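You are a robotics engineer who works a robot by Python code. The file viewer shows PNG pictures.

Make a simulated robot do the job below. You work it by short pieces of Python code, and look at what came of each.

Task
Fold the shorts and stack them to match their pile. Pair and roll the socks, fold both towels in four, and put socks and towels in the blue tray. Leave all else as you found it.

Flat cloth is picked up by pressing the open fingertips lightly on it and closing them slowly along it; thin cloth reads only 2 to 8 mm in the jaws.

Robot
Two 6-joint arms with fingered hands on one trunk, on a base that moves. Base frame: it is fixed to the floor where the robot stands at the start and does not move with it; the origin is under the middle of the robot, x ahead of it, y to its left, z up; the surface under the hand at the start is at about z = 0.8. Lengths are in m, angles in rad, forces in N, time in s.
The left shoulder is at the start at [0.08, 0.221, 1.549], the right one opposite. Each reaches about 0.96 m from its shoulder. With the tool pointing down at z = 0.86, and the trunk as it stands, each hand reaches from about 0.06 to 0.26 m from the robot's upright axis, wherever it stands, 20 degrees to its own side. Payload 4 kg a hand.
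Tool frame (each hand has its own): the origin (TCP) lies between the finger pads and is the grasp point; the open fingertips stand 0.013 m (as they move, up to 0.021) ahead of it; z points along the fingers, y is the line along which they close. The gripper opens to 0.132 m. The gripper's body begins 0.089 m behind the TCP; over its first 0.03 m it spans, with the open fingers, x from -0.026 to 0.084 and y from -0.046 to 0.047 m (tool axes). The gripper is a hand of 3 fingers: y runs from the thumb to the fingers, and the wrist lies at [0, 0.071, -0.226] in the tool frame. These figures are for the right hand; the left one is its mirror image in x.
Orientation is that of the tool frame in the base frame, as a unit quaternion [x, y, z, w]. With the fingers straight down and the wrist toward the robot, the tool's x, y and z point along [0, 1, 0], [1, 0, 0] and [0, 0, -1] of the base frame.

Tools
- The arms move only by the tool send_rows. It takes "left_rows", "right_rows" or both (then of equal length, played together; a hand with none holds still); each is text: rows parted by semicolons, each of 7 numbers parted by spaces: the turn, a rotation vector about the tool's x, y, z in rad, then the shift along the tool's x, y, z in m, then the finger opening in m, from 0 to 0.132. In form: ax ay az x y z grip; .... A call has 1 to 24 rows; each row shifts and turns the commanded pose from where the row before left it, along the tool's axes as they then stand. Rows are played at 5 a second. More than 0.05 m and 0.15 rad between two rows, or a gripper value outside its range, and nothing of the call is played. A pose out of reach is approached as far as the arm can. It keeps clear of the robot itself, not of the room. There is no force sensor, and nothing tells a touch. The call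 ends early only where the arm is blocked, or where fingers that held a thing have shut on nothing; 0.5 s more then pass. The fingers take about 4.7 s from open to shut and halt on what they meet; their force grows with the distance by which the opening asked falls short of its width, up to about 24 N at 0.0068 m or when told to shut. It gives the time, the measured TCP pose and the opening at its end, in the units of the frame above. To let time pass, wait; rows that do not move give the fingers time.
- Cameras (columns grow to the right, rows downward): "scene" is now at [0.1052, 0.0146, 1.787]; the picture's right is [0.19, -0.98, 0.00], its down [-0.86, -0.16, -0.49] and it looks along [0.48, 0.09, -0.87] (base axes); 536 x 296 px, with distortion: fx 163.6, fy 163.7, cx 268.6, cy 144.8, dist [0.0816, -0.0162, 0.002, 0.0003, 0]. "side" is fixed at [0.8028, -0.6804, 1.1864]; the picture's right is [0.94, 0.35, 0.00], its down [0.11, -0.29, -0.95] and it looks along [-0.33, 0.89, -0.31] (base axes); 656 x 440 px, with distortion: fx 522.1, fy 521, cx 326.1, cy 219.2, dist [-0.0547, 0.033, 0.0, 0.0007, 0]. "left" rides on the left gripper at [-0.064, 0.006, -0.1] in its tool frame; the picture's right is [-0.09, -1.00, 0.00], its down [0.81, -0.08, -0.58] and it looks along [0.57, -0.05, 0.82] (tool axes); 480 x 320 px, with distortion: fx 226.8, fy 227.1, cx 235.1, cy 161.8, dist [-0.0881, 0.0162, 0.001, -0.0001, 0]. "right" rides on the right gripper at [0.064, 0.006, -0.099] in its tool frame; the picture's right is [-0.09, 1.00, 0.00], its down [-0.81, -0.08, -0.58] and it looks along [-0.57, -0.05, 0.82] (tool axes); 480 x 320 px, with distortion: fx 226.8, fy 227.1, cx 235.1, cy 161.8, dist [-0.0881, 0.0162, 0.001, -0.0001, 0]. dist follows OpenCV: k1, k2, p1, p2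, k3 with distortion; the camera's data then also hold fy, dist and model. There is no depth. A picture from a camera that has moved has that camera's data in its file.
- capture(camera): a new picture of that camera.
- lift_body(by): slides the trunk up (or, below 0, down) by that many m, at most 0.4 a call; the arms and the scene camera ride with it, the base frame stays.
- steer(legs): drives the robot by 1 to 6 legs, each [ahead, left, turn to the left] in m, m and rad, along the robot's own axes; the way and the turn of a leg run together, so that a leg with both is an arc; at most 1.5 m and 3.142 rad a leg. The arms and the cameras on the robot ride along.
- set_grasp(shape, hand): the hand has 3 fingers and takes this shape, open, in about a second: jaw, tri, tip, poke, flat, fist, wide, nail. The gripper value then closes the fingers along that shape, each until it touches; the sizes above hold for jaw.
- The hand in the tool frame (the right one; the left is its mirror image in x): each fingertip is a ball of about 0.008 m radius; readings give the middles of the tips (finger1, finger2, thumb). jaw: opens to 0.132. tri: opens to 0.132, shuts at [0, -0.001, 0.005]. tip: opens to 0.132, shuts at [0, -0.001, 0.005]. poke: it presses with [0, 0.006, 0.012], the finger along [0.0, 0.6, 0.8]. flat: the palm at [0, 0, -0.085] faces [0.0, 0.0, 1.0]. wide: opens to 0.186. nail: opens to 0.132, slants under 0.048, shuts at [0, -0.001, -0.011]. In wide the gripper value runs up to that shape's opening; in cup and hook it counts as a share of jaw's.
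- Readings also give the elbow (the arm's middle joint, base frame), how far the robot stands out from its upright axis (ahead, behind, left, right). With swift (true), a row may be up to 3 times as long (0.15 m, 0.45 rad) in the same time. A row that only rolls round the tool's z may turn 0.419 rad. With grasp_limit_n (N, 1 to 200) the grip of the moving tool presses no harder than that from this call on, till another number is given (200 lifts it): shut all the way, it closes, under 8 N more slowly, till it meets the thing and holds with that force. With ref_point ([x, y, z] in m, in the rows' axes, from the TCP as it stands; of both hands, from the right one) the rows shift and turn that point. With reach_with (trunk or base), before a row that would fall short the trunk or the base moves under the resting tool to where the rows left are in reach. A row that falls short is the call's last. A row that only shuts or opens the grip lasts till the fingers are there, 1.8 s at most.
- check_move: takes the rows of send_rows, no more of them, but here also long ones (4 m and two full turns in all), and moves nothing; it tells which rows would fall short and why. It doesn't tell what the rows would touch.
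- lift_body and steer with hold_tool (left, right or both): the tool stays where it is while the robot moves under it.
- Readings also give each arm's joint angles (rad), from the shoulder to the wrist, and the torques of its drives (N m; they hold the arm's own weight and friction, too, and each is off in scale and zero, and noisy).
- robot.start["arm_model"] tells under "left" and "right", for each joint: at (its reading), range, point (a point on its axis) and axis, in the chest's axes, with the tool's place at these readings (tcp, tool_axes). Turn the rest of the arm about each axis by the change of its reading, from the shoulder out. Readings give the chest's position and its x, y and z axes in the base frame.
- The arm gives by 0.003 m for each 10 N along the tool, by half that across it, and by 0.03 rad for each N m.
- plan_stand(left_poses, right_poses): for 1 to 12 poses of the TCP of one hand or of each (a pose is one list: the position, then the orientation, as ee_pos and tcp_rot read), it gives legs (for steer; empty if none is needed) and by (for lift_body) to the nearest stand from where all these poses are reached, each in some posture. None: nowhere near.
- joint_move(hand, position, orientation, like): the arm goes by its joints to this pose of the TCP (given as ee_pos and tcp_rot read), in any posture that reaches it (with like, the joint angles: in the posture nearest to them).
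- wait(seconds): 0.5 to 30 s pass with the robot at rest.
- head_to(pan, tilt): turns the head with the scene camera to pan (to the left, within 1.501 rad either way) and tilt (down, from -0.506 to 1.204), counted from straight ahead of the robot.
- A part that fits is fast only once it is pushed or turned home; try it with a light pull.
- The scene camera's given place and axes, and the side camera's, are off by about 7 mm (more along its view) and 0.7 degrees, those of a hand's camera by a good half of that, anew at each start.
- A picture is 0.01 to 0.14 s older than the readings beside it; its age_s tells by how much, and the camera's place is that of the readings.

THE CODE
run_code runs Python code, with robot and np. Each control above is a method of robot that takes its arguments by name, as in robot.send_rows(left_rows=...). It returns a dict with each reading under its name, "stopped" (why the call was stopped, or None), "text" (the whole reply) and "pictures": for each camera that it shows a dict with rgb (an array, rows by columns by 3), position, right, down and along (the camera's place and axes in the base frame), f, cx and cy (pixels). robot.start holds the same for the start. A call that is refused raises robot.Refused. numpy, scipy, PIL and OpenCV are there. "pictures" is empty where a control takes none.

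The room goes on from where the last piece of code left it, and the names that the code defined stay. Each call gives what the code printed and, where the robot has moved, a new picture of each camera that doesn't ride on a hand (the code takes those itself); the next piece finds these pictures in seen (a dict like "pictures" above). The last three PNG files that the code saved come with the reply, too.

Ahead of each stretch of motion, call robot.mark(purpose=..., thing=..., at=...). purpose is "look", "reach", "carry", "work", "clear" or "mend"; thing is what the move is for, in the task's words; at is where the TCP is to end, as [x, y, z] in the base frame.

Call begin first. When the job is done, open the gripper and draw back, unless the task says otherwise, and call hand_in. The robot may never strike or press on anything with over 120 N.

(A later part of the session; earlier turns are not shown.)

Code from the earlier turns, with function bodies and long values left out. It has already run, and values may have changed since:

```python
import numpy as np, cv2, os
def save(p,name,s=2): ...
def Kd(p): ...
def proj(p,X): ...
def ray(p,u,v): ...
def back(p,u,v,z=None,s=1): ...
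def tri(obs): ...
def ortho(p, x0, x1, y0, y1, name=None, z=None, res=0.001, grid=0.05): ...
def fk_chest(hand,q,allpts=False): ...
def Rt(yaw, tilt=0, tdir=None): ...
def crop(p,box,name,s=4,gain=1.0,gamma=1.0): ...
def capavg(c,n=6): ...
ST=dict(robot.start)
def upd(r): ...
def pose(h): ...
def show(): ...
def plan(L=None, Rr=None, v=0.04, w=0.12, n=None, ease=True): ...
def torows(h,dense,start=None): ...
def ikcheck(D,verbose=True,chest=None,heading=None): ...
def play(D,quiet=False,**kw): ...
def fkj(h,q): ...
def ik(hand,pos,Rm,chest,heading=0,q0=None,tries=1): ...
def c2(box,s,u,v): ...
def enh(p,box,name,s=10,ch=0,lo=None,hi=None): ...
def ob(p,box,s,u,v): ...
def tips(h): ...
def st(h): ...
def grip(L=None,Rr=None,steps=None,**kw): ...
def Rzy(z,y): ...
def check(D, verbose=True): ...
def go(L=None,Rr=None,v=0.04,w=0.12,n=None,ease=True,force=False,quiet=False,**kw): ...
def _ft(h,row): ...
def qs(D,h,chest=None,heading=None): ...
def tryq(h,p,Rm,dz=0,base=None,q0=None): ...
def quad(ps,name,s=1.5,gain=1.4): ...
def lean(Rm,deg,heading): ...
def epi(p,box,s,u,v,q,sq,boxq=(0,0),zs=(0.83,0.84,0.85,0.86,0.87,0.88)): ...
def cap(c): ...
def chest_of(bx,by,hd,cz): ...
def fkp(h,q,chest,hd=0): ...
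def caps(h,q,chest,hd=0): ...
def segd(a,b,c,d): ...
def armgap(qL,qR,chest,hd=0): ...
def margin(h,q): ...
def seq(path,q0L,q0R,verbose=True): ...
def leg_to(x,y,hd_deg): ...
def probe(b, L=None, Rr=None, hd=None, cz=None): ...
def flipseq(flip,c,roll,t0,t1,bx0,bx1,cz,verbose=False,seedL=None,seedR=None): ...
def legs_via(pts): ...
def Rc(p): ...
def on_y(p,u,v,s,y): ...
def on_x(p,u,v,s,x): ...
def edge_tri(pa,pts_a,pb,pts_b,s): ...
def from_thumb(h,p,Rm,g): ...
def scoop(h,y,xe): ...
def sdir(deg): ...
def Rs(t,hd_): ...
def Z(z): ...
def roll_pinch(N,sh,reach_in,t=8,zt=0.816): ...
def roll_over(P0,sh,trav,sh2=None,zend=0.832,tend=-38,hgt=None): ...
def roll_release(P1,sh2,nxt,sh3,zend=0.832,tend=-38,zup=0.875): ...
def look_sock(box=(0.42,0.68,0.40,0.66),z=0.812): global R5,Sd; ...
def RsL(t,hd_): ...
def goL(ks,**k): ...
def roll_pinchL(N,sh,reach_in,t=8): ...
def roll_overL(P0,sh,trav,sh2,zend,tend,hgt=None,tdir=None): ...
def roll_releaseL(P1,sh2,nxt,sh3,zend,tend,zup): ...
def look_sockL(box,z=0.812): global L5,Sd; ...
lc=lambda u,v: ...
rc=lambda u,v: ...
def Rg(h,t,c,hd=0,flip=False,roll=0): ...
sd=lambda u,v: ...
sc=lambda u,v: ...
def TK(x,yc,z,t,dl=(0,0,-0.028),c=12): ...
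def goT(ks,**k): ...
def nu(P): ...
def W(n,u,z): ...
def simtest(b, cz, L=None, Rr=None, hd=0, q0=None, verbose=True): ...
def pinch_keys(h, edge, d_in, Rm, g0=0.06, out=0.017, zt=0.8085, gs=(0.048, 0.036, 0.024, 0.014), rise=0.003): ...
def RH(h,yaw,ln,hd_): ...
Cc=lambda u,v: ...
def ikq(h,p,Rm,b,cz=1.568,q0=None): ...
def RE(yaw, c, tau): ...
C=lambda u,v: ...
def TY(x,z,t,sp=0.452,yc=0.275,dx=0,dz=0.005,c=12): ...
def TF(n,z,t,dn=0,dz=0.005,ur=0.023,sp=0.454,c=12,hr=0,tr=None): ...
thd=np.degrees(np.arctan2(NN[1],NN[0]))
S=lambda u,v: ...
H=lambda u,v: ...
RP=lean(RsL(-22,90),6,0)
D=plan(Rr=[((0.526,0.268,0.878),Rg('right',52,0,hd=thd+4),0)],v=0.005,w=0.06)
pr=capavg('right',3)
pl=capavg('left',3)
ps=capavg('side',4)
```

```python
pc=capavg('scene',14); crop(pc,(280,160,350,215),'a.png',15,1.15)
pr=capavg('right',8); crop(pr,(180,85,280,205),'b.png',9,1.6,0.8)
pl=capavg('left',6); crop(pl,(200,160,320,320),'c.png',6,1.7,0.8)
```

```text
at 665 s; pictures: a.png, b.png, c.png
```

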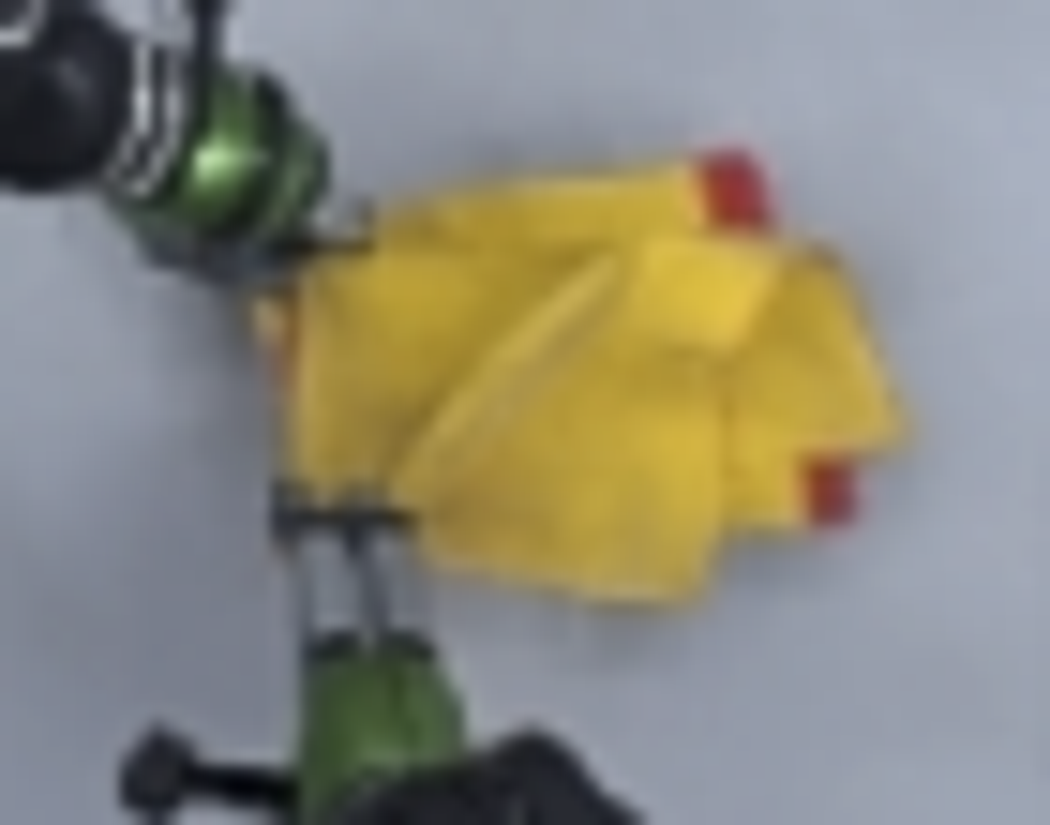

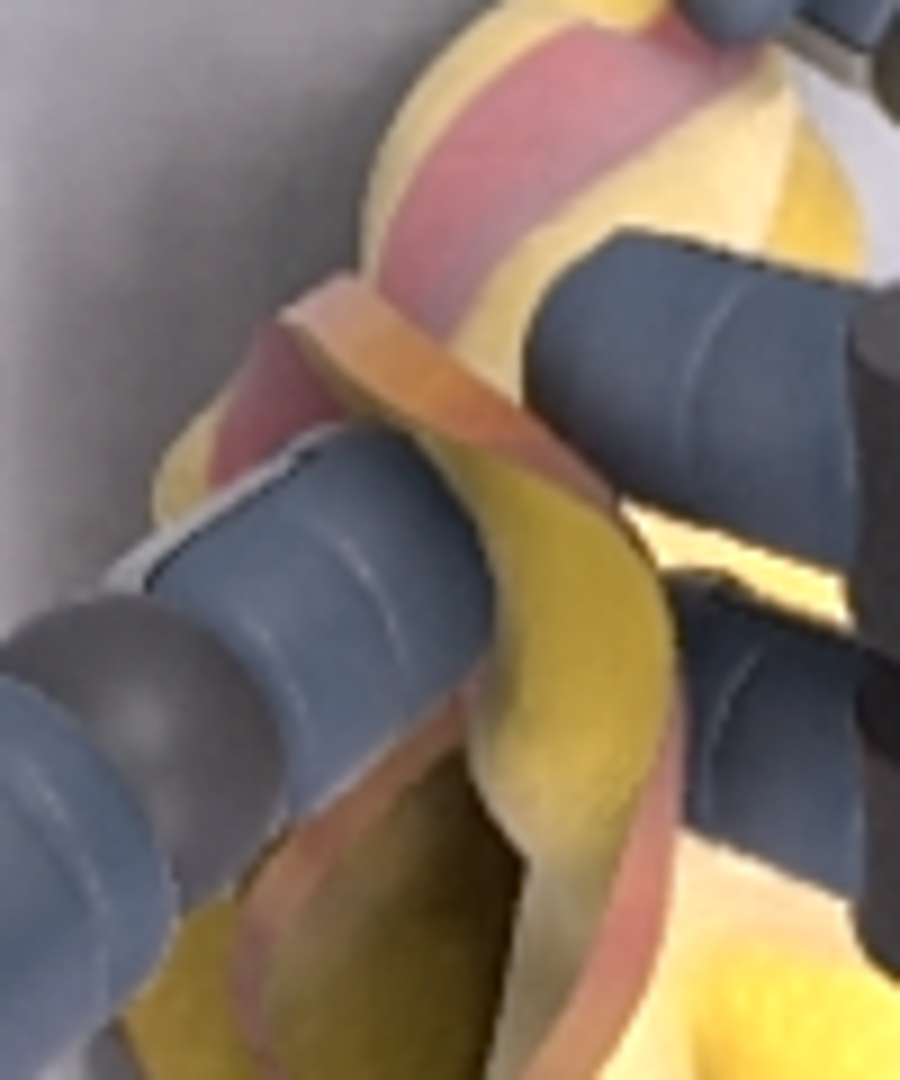

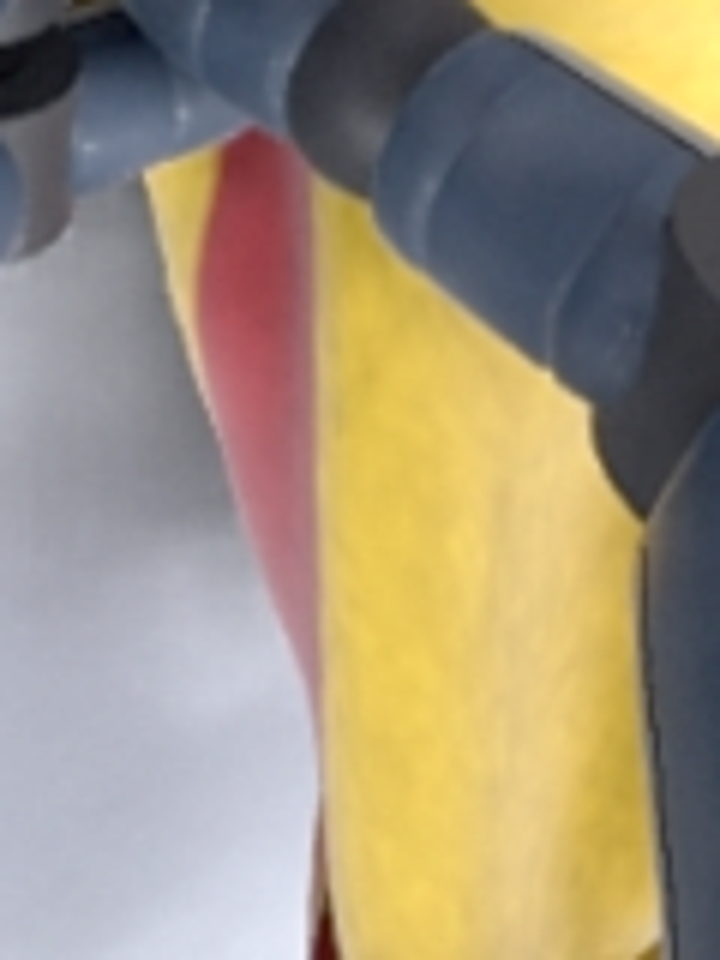

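```python
Rr_=Rg('right',35,0,hd=thd+4)
robot.mark(purpose='clear',thing='yellow towel',at=[0.52,0.24,0.93])
pL=pose('left')[0]
D=plan(L=[(pL+[0,0,0.002],RP,0),(pL+[0,0.003,0.012],RP,0.005)],Rr=[((0.55,0.265,0.86),Rg('right',42,0,hd=thd+4),0),((0.565,0.262,0.842),Rr_,0)],v=0.02); ikcheck(D); check(D); play(D,quiet=True,grasp_limit_n=200)
t=tips('right')[2]
go(L=[((0.655,0.33,0.88),RP,0.02),((0.65,0.42,0.93),lean(RsL(-15,50),18,0),0.035),((0.68,0.42,0.95),lean(Rt(-10),32,-20),0.045)],
   Rr=[from_thumb('right',t-np.array([0.008,0,0]),Rr_,0.03),from_thumb('right',t+[-0.04,-0.005,0.03],Rr_,0.04),((0.60,0.08,0.95),Rg('right',42,5),0.04)],v=[0.025,0.04,0.045],w=0.14)
ps=capavg('side',4); pc=capavg('scene',6)
crop(ps,(310,170,500,330),'a.png',6,1.3); ortho(pc,0.45,0.85,-0.08,0.4,'b.png',res=0.0005,z=0.81);
```

```text
left rows 4 bad [] margin 0.65 (3, 0) maxstep 0.05 end q [-0.44  0.26  0.    0.8   1.32 -0.94  1.15]
right rows 4 bad [] margin 0.63 (5, 3) maxstep 0.13 end q [-0.34 -0.31  0.    1.59  0.02 -1.37  0.18]
check ok
left rows 17 bad [] margin 0.20 (5, 12) maxstep 0.16 end q [-0.42  0.03  0.    1.6   0.12 -1.76  0.22]
right rows 17 bad [] margin 0.43 (5, 16) maxstep 0.14 end q [ 0.44 -0.33  0.    1.9   0.07 -1.57 -0.49]
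check ok
left err [-0.001  0.     0.001] rot 0.010
right err [-0. -0. -0.] rot 0.004
left [0.679 0.42  0.951] z [ 0.5  -0.17 -0.85] y [ 0.84 -0.13  0.52] open 0.0432 q [-0.43  0.02  0.    1.62  0.12 -1.76  0.23]
right [0.6  0.08 0.95] z [ 0.66  0.09 -0.74] y [0.74 0.   0.67] open 0.0384 q [ 0.44 -0.34  0.    1.91  0.08 -1.57 -0.5 ]
base [0.1903, 0.3875, 0.008] chest [0.1925, 0.3895, 1.5681] t 671.9 stopped None
at 672 s; pictures: scene, side, a.png, b.png
```

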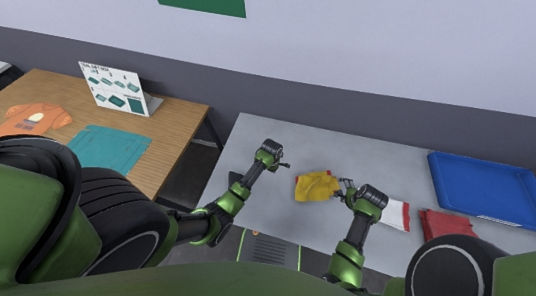

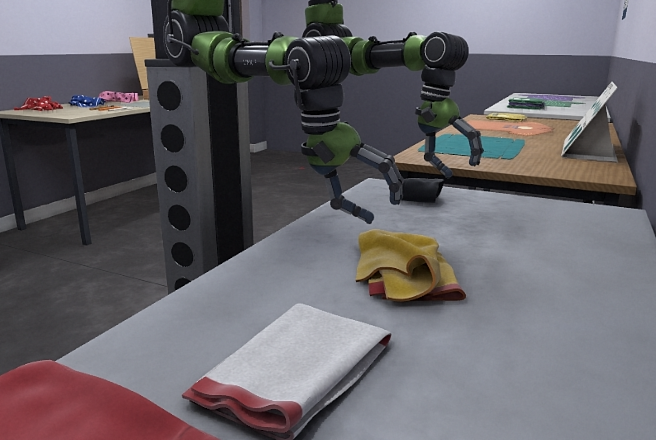

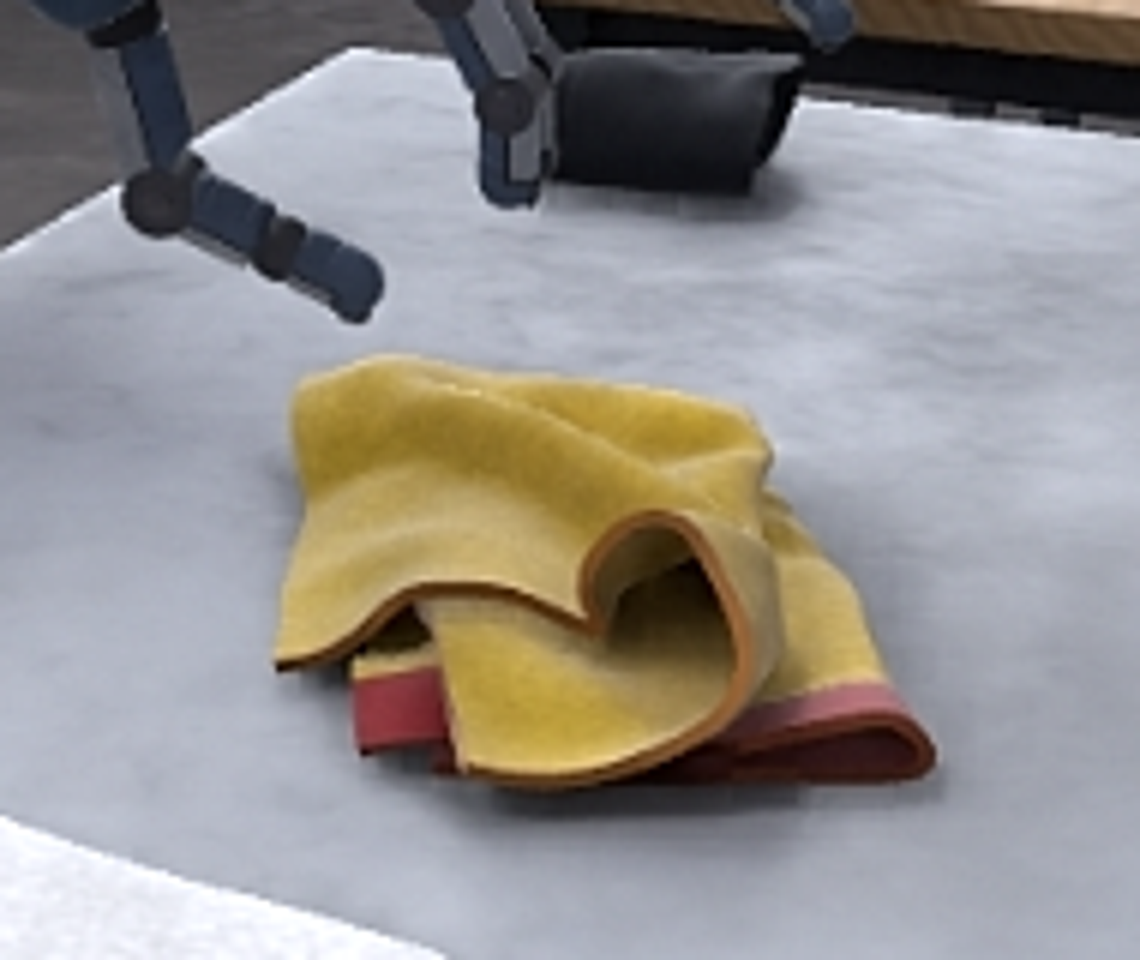

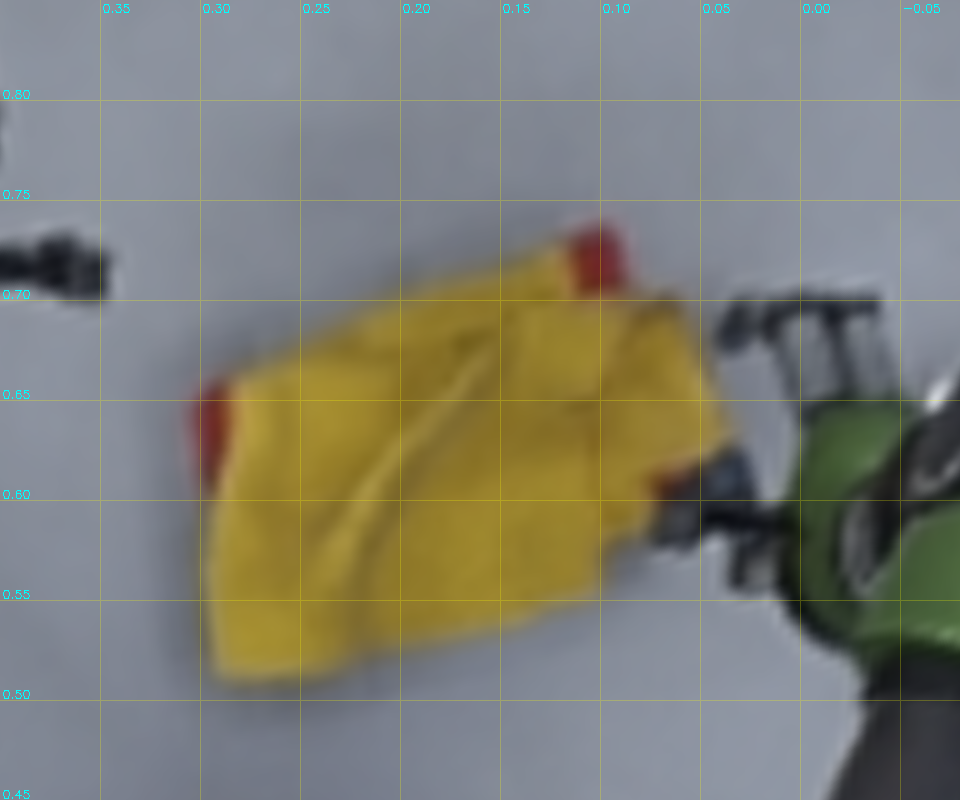

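```python
pr=capavg('right',5); pl=capavg('left',3); save(pr,'a.png',2.5); save(pl,'c.png',2); ortho(pr,0.5,0.76,-0.02,0.2,'b.png',z=0.81,res=0.0003,grid=0.02);
```

```text
at 672 s; pictures: a.png, c.png, b.png
```

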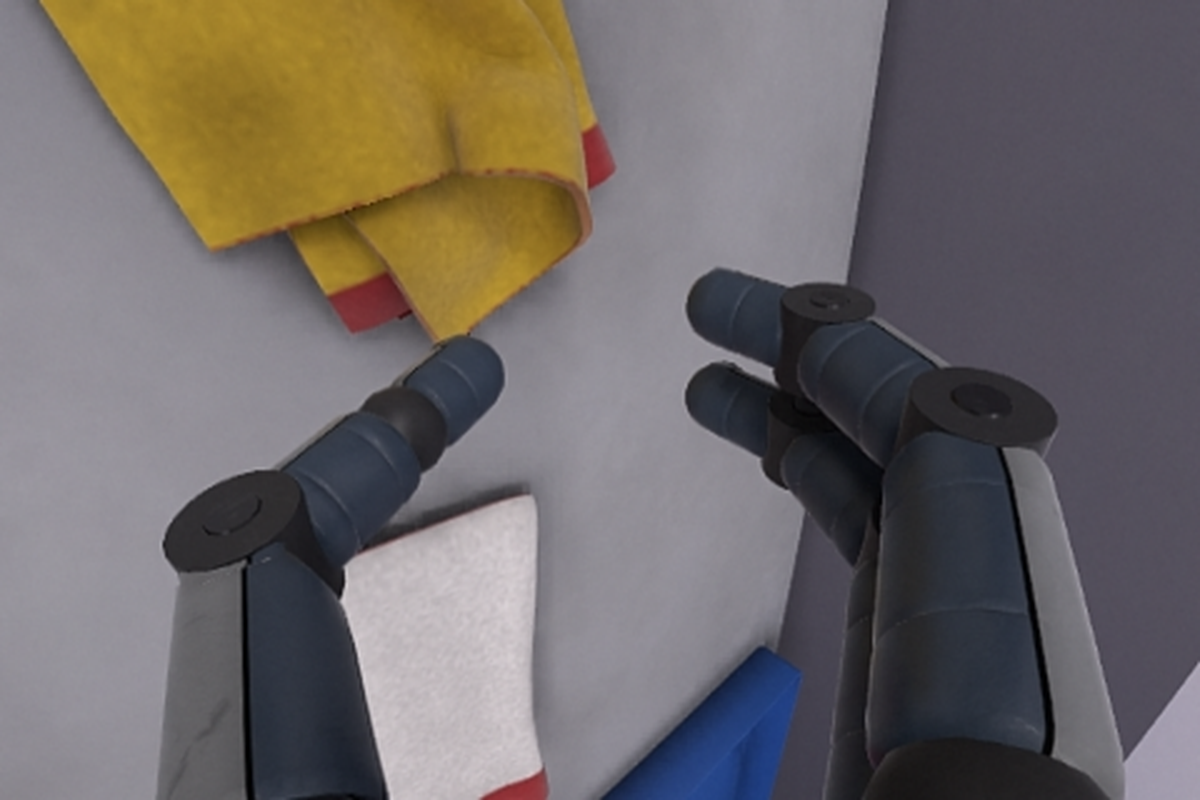

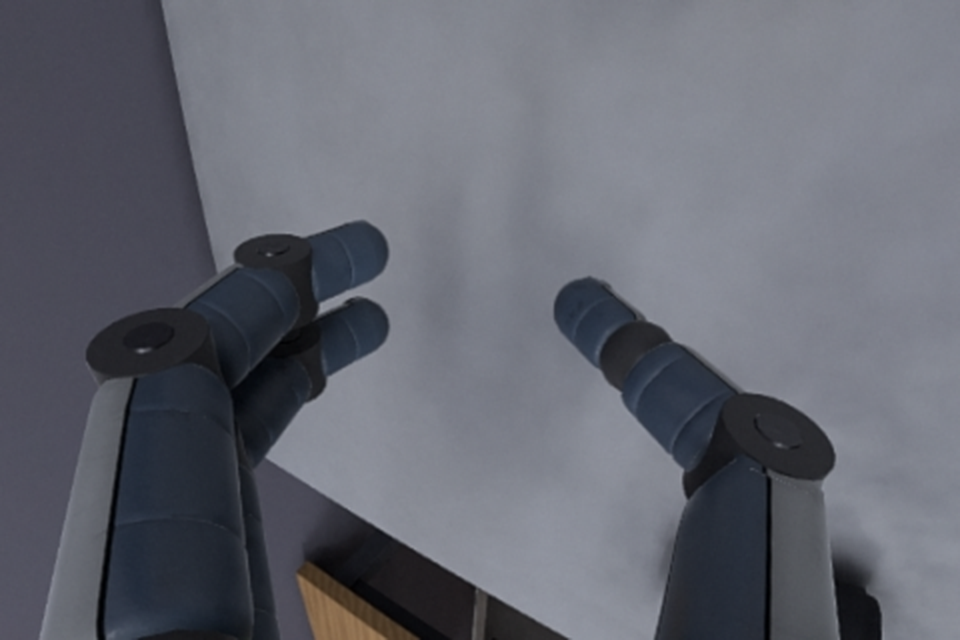

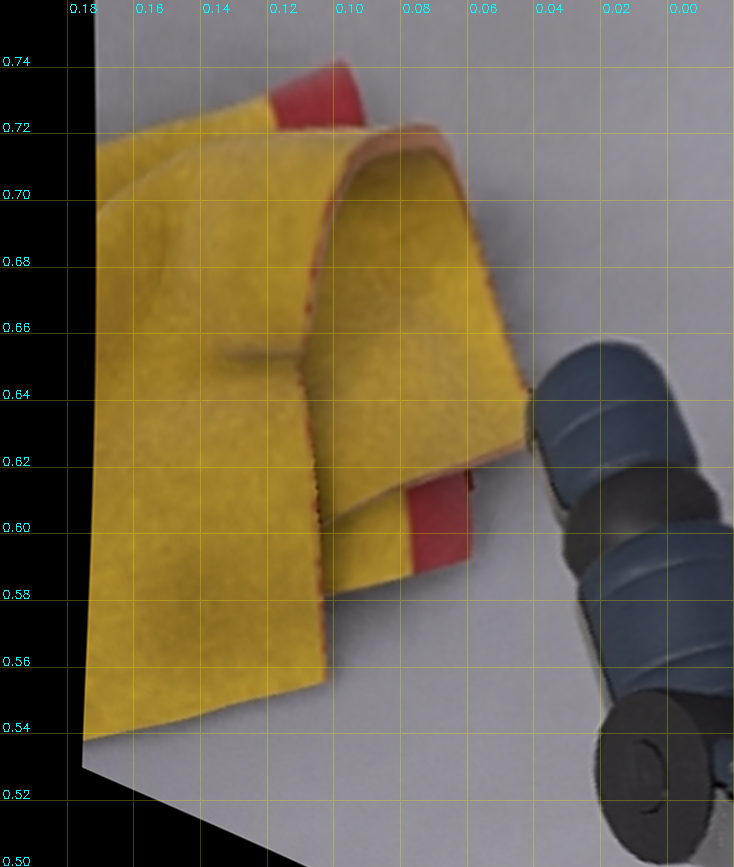

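```python
RB=lean(Rt(-114),12,-24); Bp=np.array([0.630,0.037,0.812]); d=np.array([np.cos(np.radians(66)),np.sin(np.radians(66)),0])
T=Bp+d*0.038; T[2]=0.818
robot.mark(purpose='mend',thing='yellow towel',at=list(from_thumb('left',T,RB,0.043)[0]))
upd(robot.steer(legs=legs_via([(0.13,0.08,0)]))); show()
hov=from_thumb('left',T+[0,0,0.05],RB,0.043)
D=plan(L=[((0.625,0.08,0.915),lean(Rt(-62),22,-30),0.043),hov,from_thumb('left',T,RB,0.043)],v=0.04,w=0.14); ikcheck(D); ok=check(D)
ch=np.array(ST['chest position']); qL=ik('left',*D['left'][-1][:2],ch,0,q0=np.array(ST['left_joint angles']))[0]; print(armgap(qL,np.array(ST['right_joint angles']),ch))
```

```text
left [0.617 0.107 0.952] z [ 0.5  -0.18 -0.85] y [ 0.84 -0.13  0.52] open 0.0432 q [-0.43  0.02  0.    1.62  0.12 -1.76  0.24]
right [ 0.534 -0.232  0.95 ] z [ 0.67  0.08 -0.74] y [ 0.74 -0.01  0.67] open 0.0384 q [ 0.44 -0.34  0.    1.91  0.08 -1.57 -0.5 ]
base [0.1272, 0.0815, -0.012] chest [0.1299, 0.0809, 1.5681] t 674.6 stopped None
left rows 16 bad [] margin 0.21 (5, 2) maxstep 0.18 end q [-0.7   0.4   0.    0.67 -0.77 -1.24 -0.88]
check ok
0.11641654860197873
at 675 s; pictures: scene, side
```

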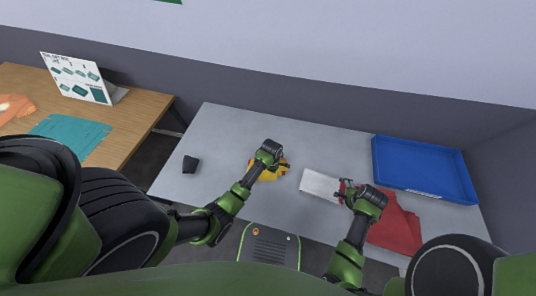

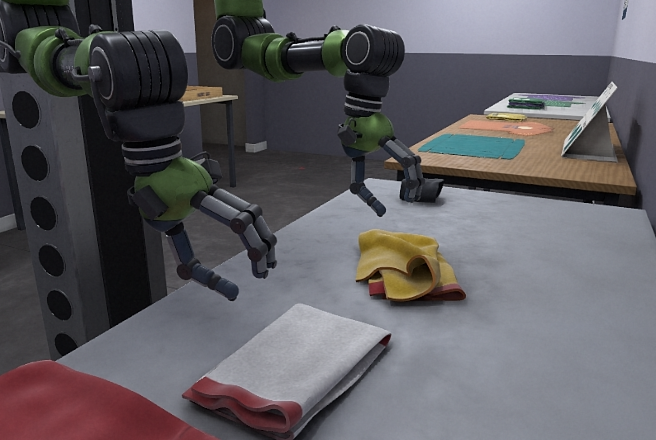

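```python
go(L=[((0.625,0.08,0.915),lean(Rt(-62),22,-30),0.043),hov],v=0.04,w=0.14,quiet=True)
pl=capavg('left',3); ps=capavg('side',3); save(pl,'a.png',2.5); ortho(pl,0.55,0.75,-0.02,0.16,'b.png',z=0.812,res=0.00025,grid=0.02);
```

```text
check ok
at 678 s; pictures: scene, side, a.png, b.png
```

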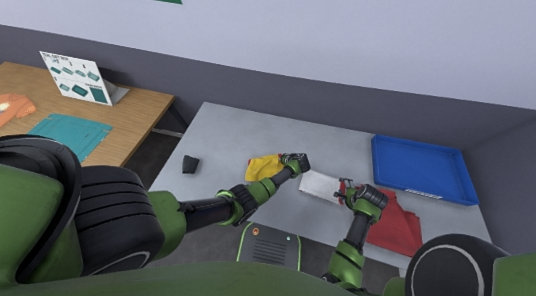

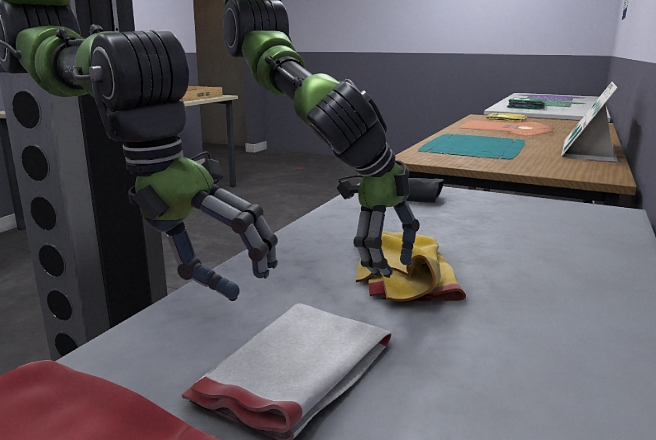

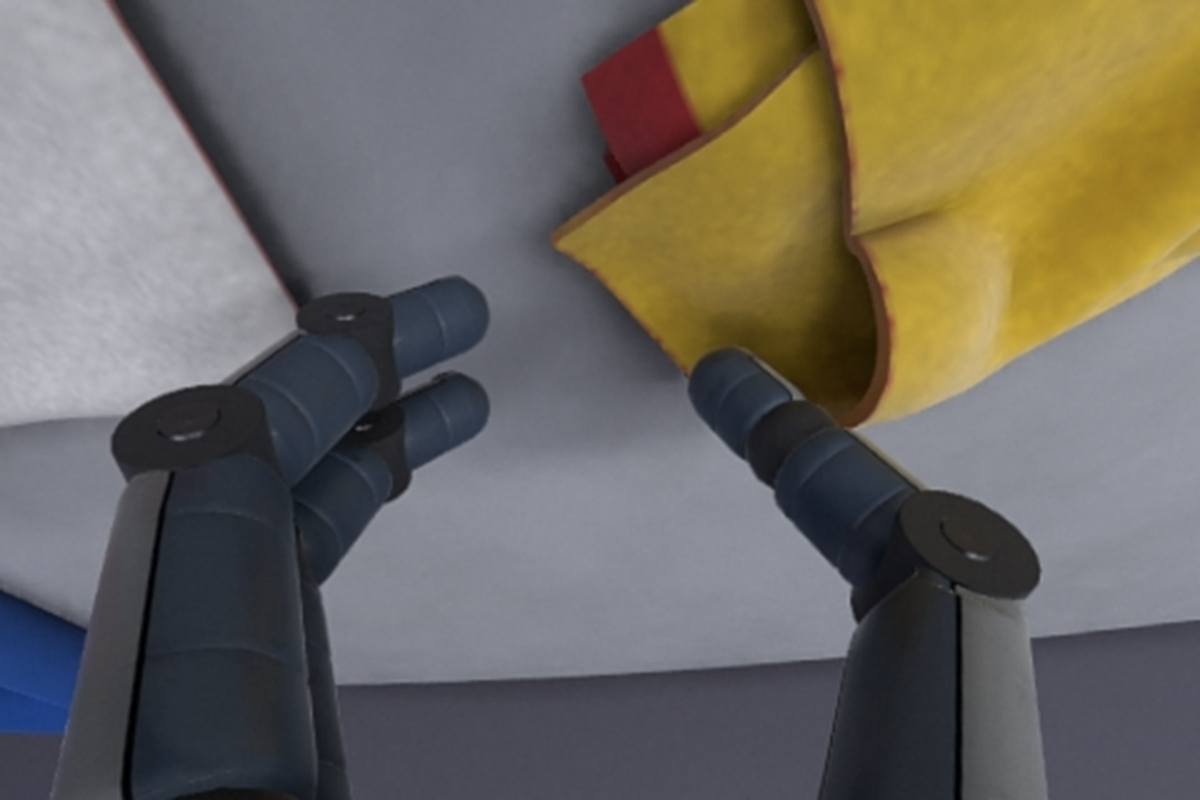

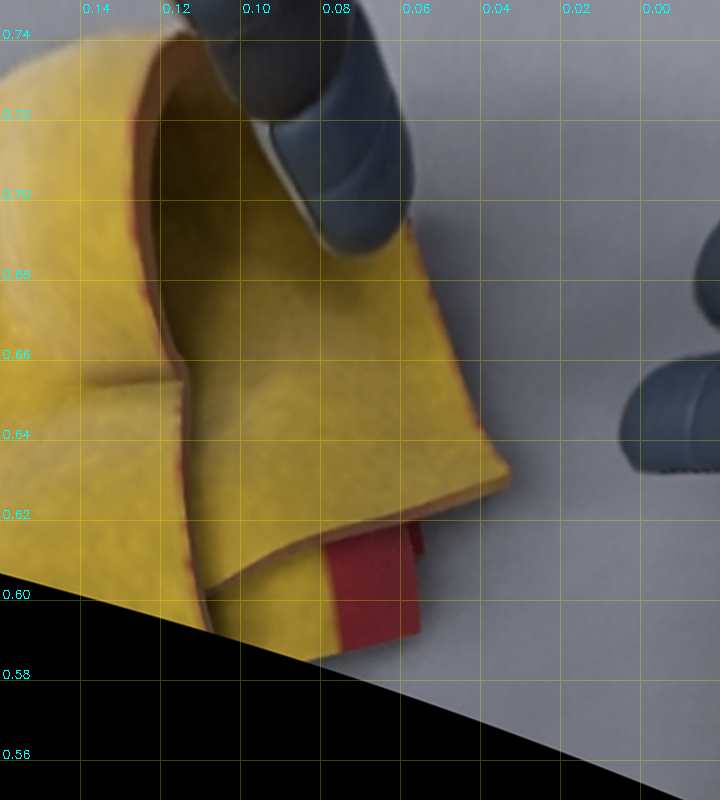

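```python
Bp=np.array([0.630,0.033,0.812]); T=Bp+d*0.041; T[2]=0.8215
RB1=lean(Rt(-114,8,66),12,-24)
robot.mark(purpose='mend',thing='yellow towel',at=list(from_thumb('left',T,RB1,0.044)[0]))
go(L=[from_thumb('left',T+[0,0,0.016],RB1,0.044),from_thumb('left',T,RB1,0.044)],v=[0.025,0.012],quiet=True); print(tips('left'))
p1=capavg('left',2)
go(L=[from_thumb('left',T,RB1,0.03),from_thumb('left',T+[0,0,0.003],RB1,0.02),from_thumb('left',T+[0,0,0.010]-d*0.002,RB1,0.009)],n=7,ease=False,quiet=True); grip(L=[0]); print(ST['left_opening'],tips('left'))
p2=capavg('left',2)
go(L=[((0.625,0.085,0.90),RB,0)],v=0.025)
p3=capavg('left',2); ps=capavg('side',4)
quad([p1,p2,p3,p3],'a.png',gain=1.2); crop(ps,(310,150,500,330),'b.png',5.5,1.3);
```

```text
check ok
[[0.613 0.02  0.811]
 [0.634 0.01  0.816]
 [0.646 0.07  0.822]]
check ok
0.0 [[0.629 0.056 0.823]
 [0.652 0.051 0.831]
 [0.643 0.059 0.829]]
left rows 5 bad [] margin 0.55 (5, 4) maxstep 0.20 end q [-0.64  0.16  0.    1.27 -0.73 -1.46 -1.17]
check ok
left err [0.    0.    0.001] rot 0.004
left [0.625 0.085 0.901] z [ 0.19 -0.08 -0.98] y [-0.4  -0.92 -0.  ] open 0.0 q [-0.65  0.16  0.    1.28 -0.73 -1.47 -1.17]
right [ 0.535 -0.231  0.95 ] z [ 0.67  0.08 -0.74] y [ 0.74 -0.01  0.67] open 0.0384 q [ 0.44 -0.34  0.    1.91  0.08 -1.57 -0.5 ]
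base [0.1272, 0.0816, -0.012] chest [0.1305, 0.0825, 1.5681] t 684.3 stopped None
at 684 s; pictures: scene, side, a.png, b.png
```

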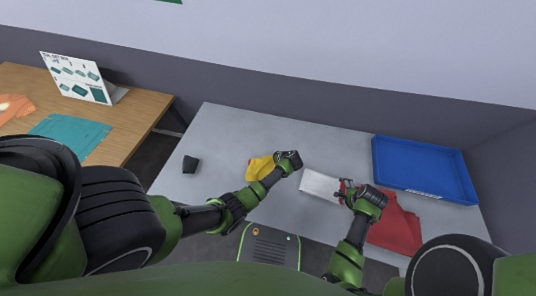

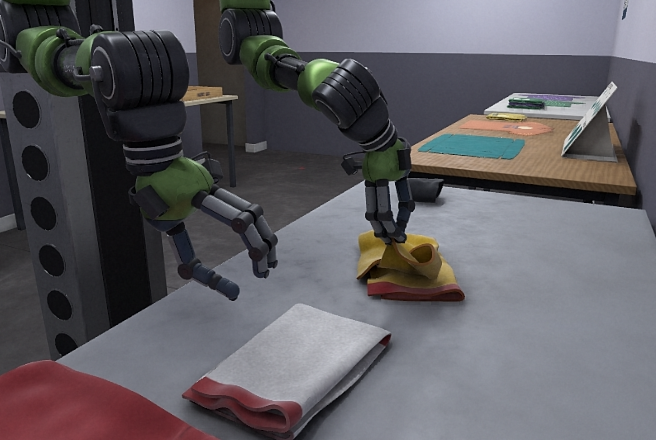

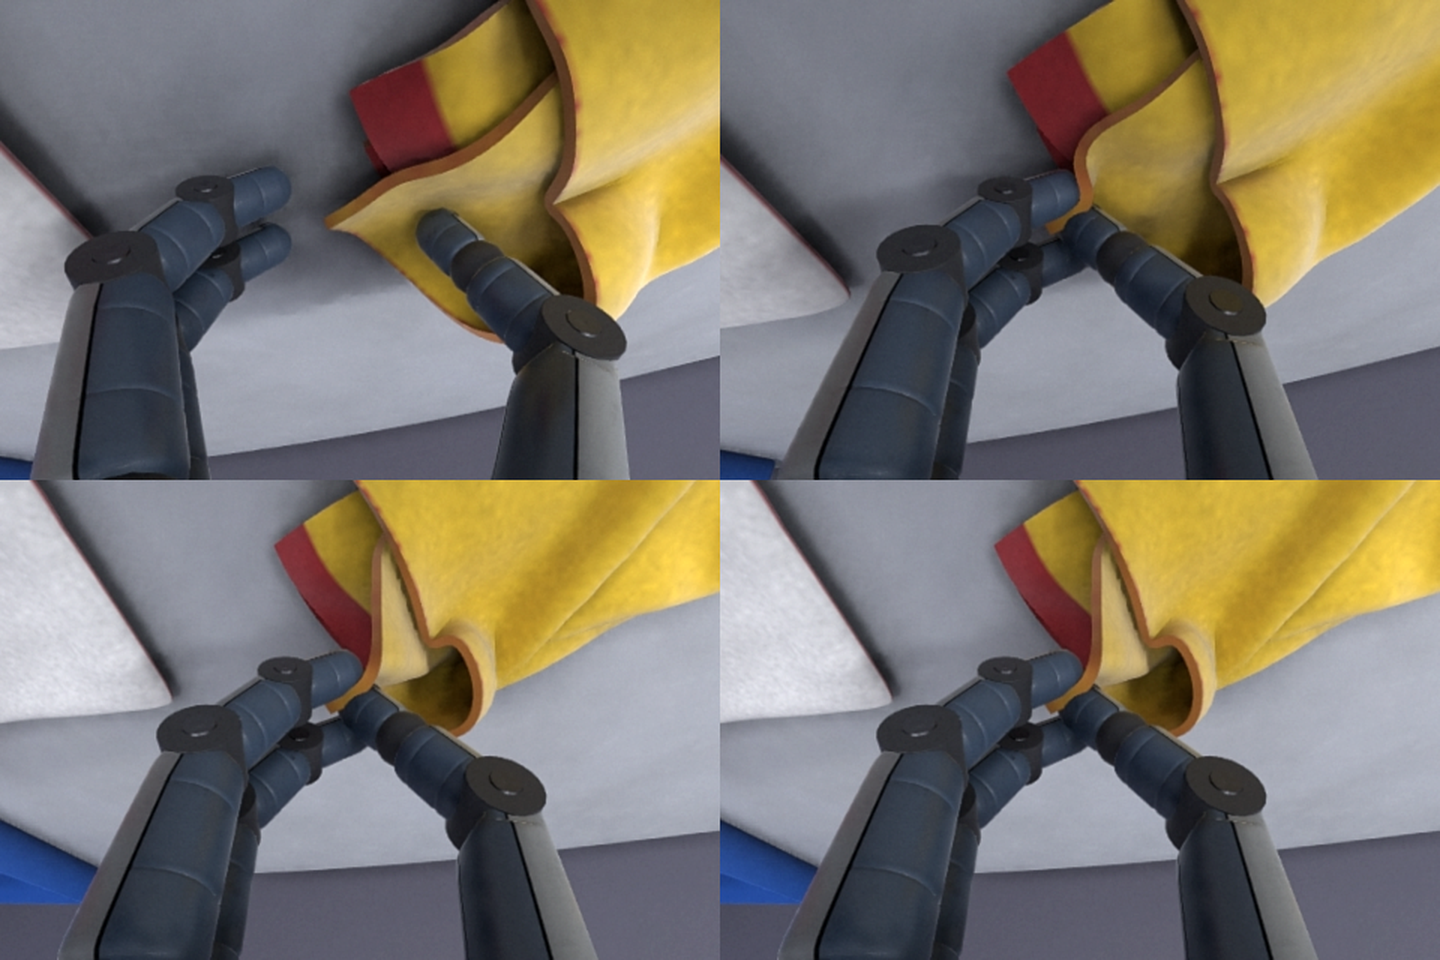

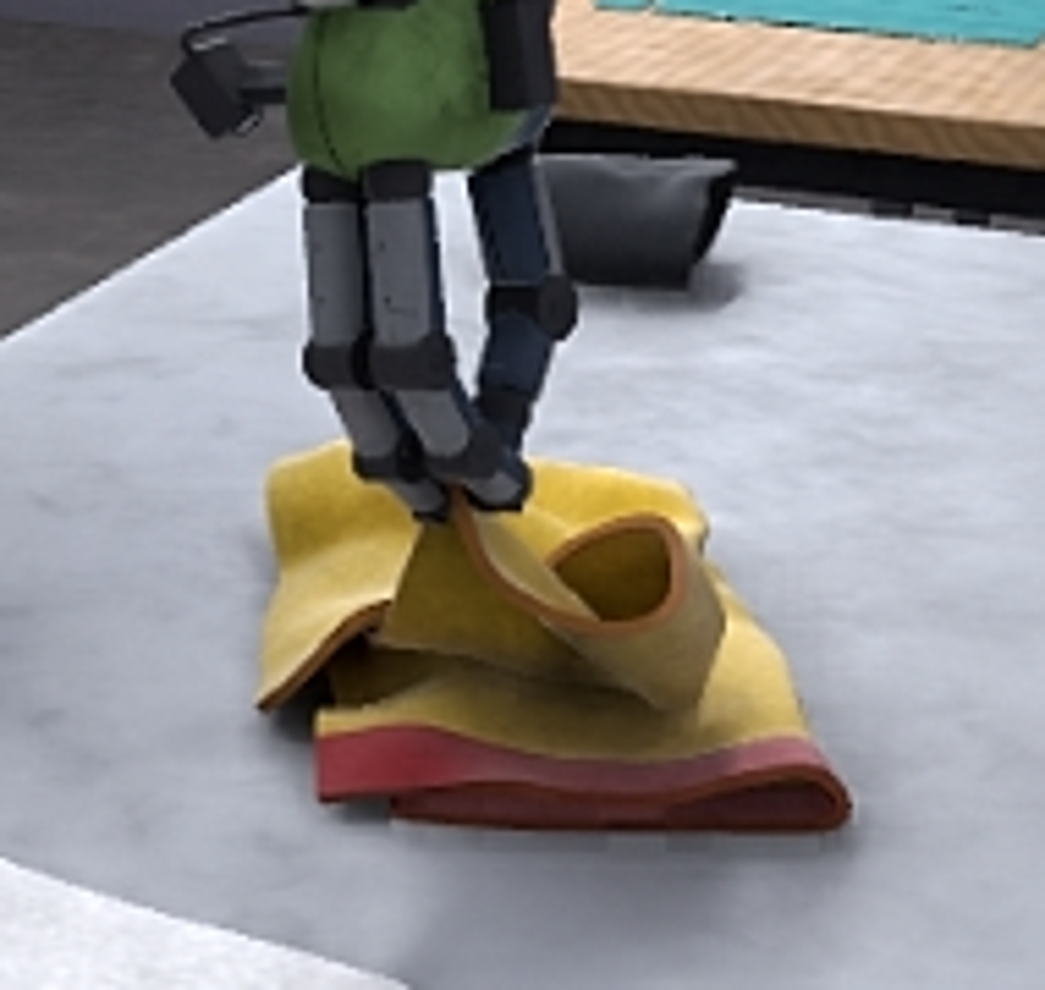

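```python
def from_fingers(p,Rm,g): return (np.array(p)-Rm@np.array([0,g/2+0.008,0.005]),Rm,g)
RD=Rt(20,18); F=np.array([0.619,0.090,0.825])
hov=from_fingers(F+[-0.005,0,0.055],Rt(16,24),0.038)
robot.mark(purpose='mend',thing='yellow towel',at=list(hov[0]))
D=plan(L=[((0.61,0.17,0.975),lean(Rt(-90),22,-20),0),((0.595,0.28,1.02),lean(Rt(-55),38,-15),0),((0.58,0.385,1.0),Rg('left',44,22,hd=-10),0)],
       Rr=[((0.545,-0.19,0.95),Rg('right',42,5),0.038),((0.57,-0.06,0.93),Rt(8,33),0.038),hov],v=0.04,w=0.13); ikcheck(D); ok=check(D)
if ok:
    play(D)
    pl=capavg('left',2); pr=capavg('right',3); ps=capavg('side',3); quad([pl,pr],'a.png',gain=1.2); crop(ps,(300,100,520,330),'c.png',4.5,1.3); ortho(pr,0.53,0.73,0.0,0.18,'b.png',z=0.81,res=0.00025,grid=0.02);
```

```text
left rows 16 bad [] margin 0.14 (5, 15) maxstep 0.15 end q [ 0.57 -0.1   0.    1.8   0.25 -1.87 -0.94]
right rows 16 bad [] margin 0.28 (5, 11) maxstep 0.11 end q [-0.55  0.13  0.    1.27  0.07 -1.68  0.26]
check ok
left err [ 0.     0.001 -0.001] rot 0.008
right err [ 0. -0.  0.] rot 0.005
left [0.58  0.386 1.   ] z [ 0.56 -0.48 -0.67] y [ 0.71 -0.13  0.69] open 0.0 q [ 0.56 -0.1   0.    1.81  0.24 -1.88 -0.94]
right [0.589 0.083 0.874] z [ 0.4   0.11 -0.91] y [0.88 0.25 0.41] open 0.0368 q [-0.55  0.11  0.    1.3   0.07 -1.68  0.26]
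base [0.1272, 0.0816, -0.012] chest [0.1309, 0.0843, 1.5681] t 689.0 stopped None
at 689 s; pictures: scene, side, a.png, c.png, b.png
```

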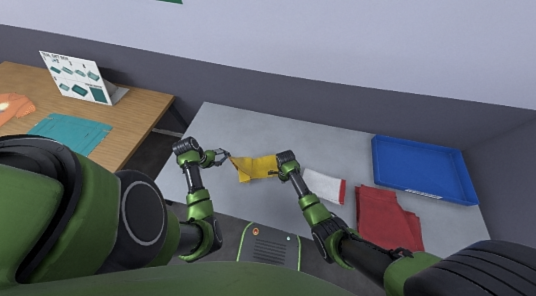

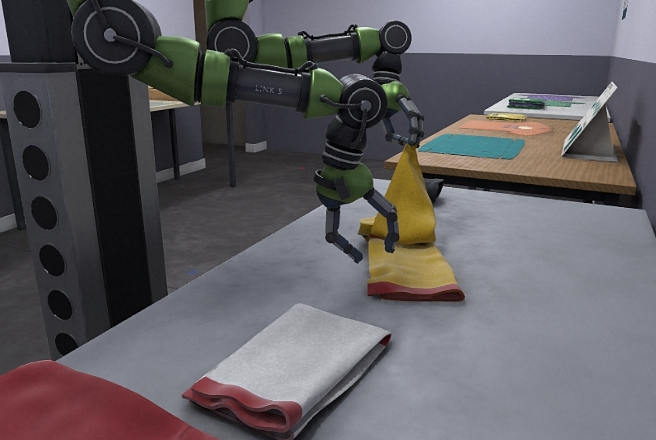

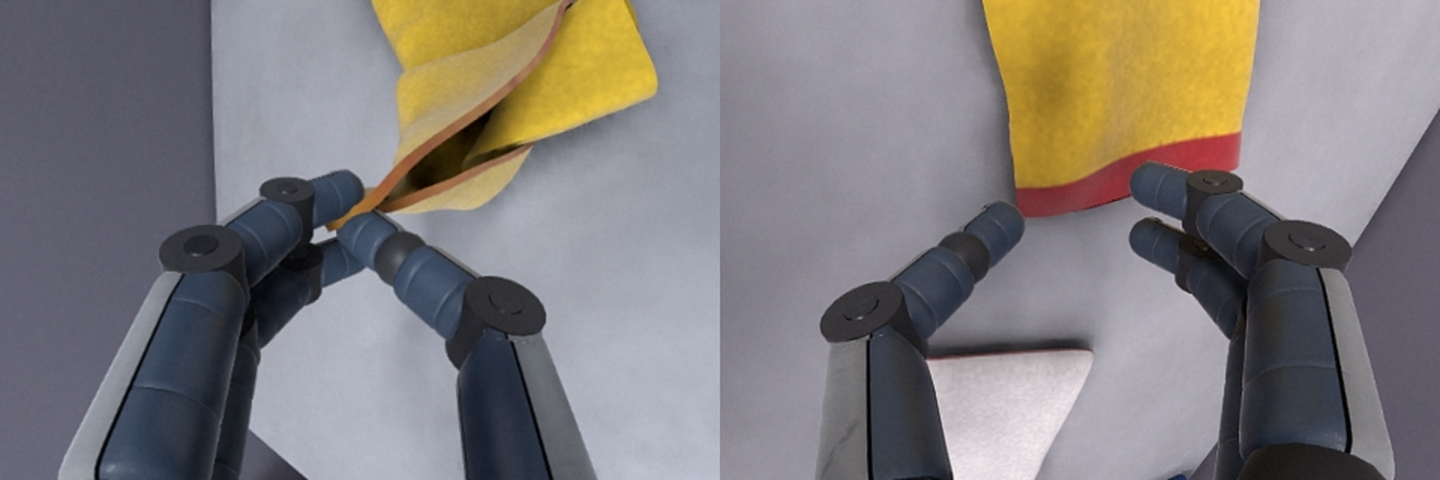

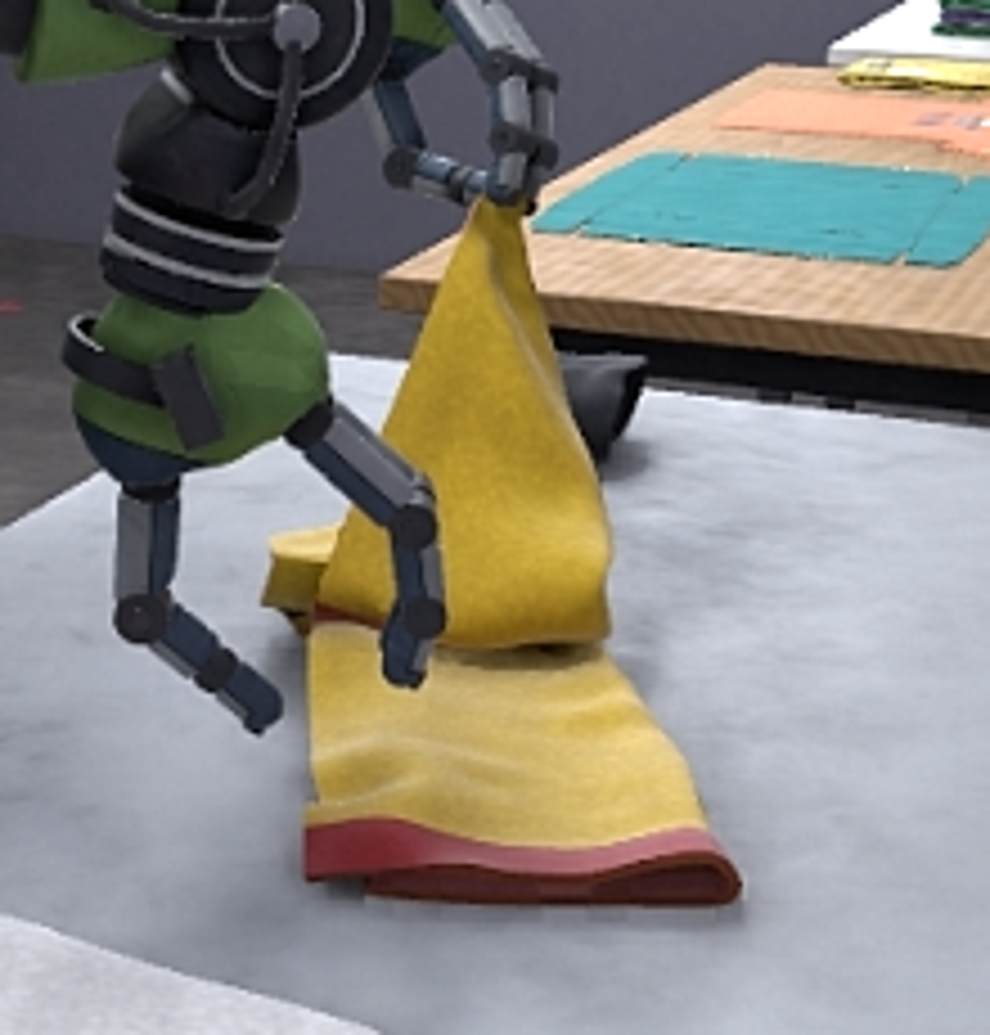

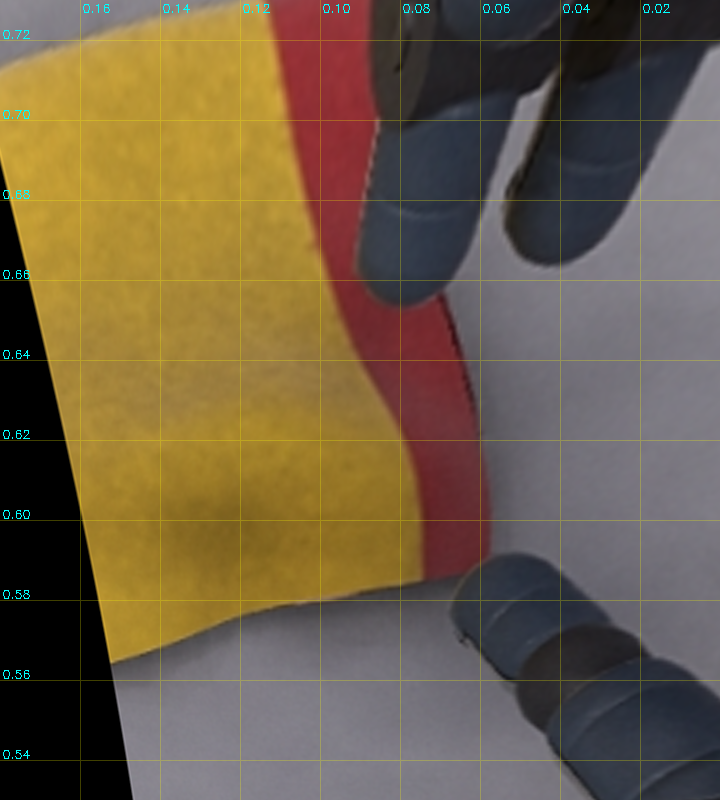

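```python
F=np.array([0.616,0.094,0.826]); e20=np.array([np.cos(np.radians(20)),np.sin(np.radians(20)),0])
k0=from_fingers(F,Rt(20,17),0.039)
robot.mark(purpose='mend',thing='yellow towel',at=list(k0[0]))
go(Rr=[from_fingers(F+[0,0,0.014],Rt(20,18),0.039),k0],v=[0.025,0.012],quiet=True); print(tips('right'))
p1=capavg('right',2)
go(Rr=[from_fingers(F-[0,0,0.001],Rt(20,20),0.028),from_fingers(F-[0,0,0.001],Rt(20,24),0.019),from_fingers(F+[0,0,0.008],Rt(20,25),0.009)],n=7,ease=False,quiet=True); grip(Rr=[0]); print(ST['right_opening'],tips('right'))
p2=capavg('right',2)
go(Rr=[((0.60,0.085,0.895),Rt(14,32),0)],v=0.025)
p3=capavg('right',2); ps=capavg('side',4); pl=capavg('left',2)
quad([p1,p2,p3,pl],'a.png',gain=1.2); crop(ps,(300,100,520,330),'b.png',4.5,1.3);
```

```text
check ok
[[0.612 0.104 0.825]
 [0.62  0.082 0.825]
 [0.566 0.076 0.81 ]]
check ok
0.0 [[0.603 0.104 0.829]
 [0.61  0.08  0.829]
 [0.602 0.09  0.829]]
right rows 4 bad [] margin 0.41 (5, 3) maxstep 0.13 end q [-0.57  0.06  0.    1.4   0.04 -1.6   0.31]
check ok
right err [ 0.    -0.001  0.   ] rot 0.005
left [0.58  0.386 0.999] z [ 0.56 -0.48 -0.67] y [ 0.71 -0.13  0.69] open 0.0 q [ 0.56 -0.1   0.    1.81  0.24 -1.88 -0.93]
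right [0.6   0.085 0.895] z [ 0.51  0.13 -0.85] y [0.82 0.21 0.53] open 0.0 q [-0.56  0.05  0.    1.42  0.04 -1.61  0.31]
base [0.1272, 0.0816, -0.012] chest [0.1311, 0.0845, 1.5681] t 695.0 stopped None
at 695 s; pictures: scene, side, a.png, b.png
```

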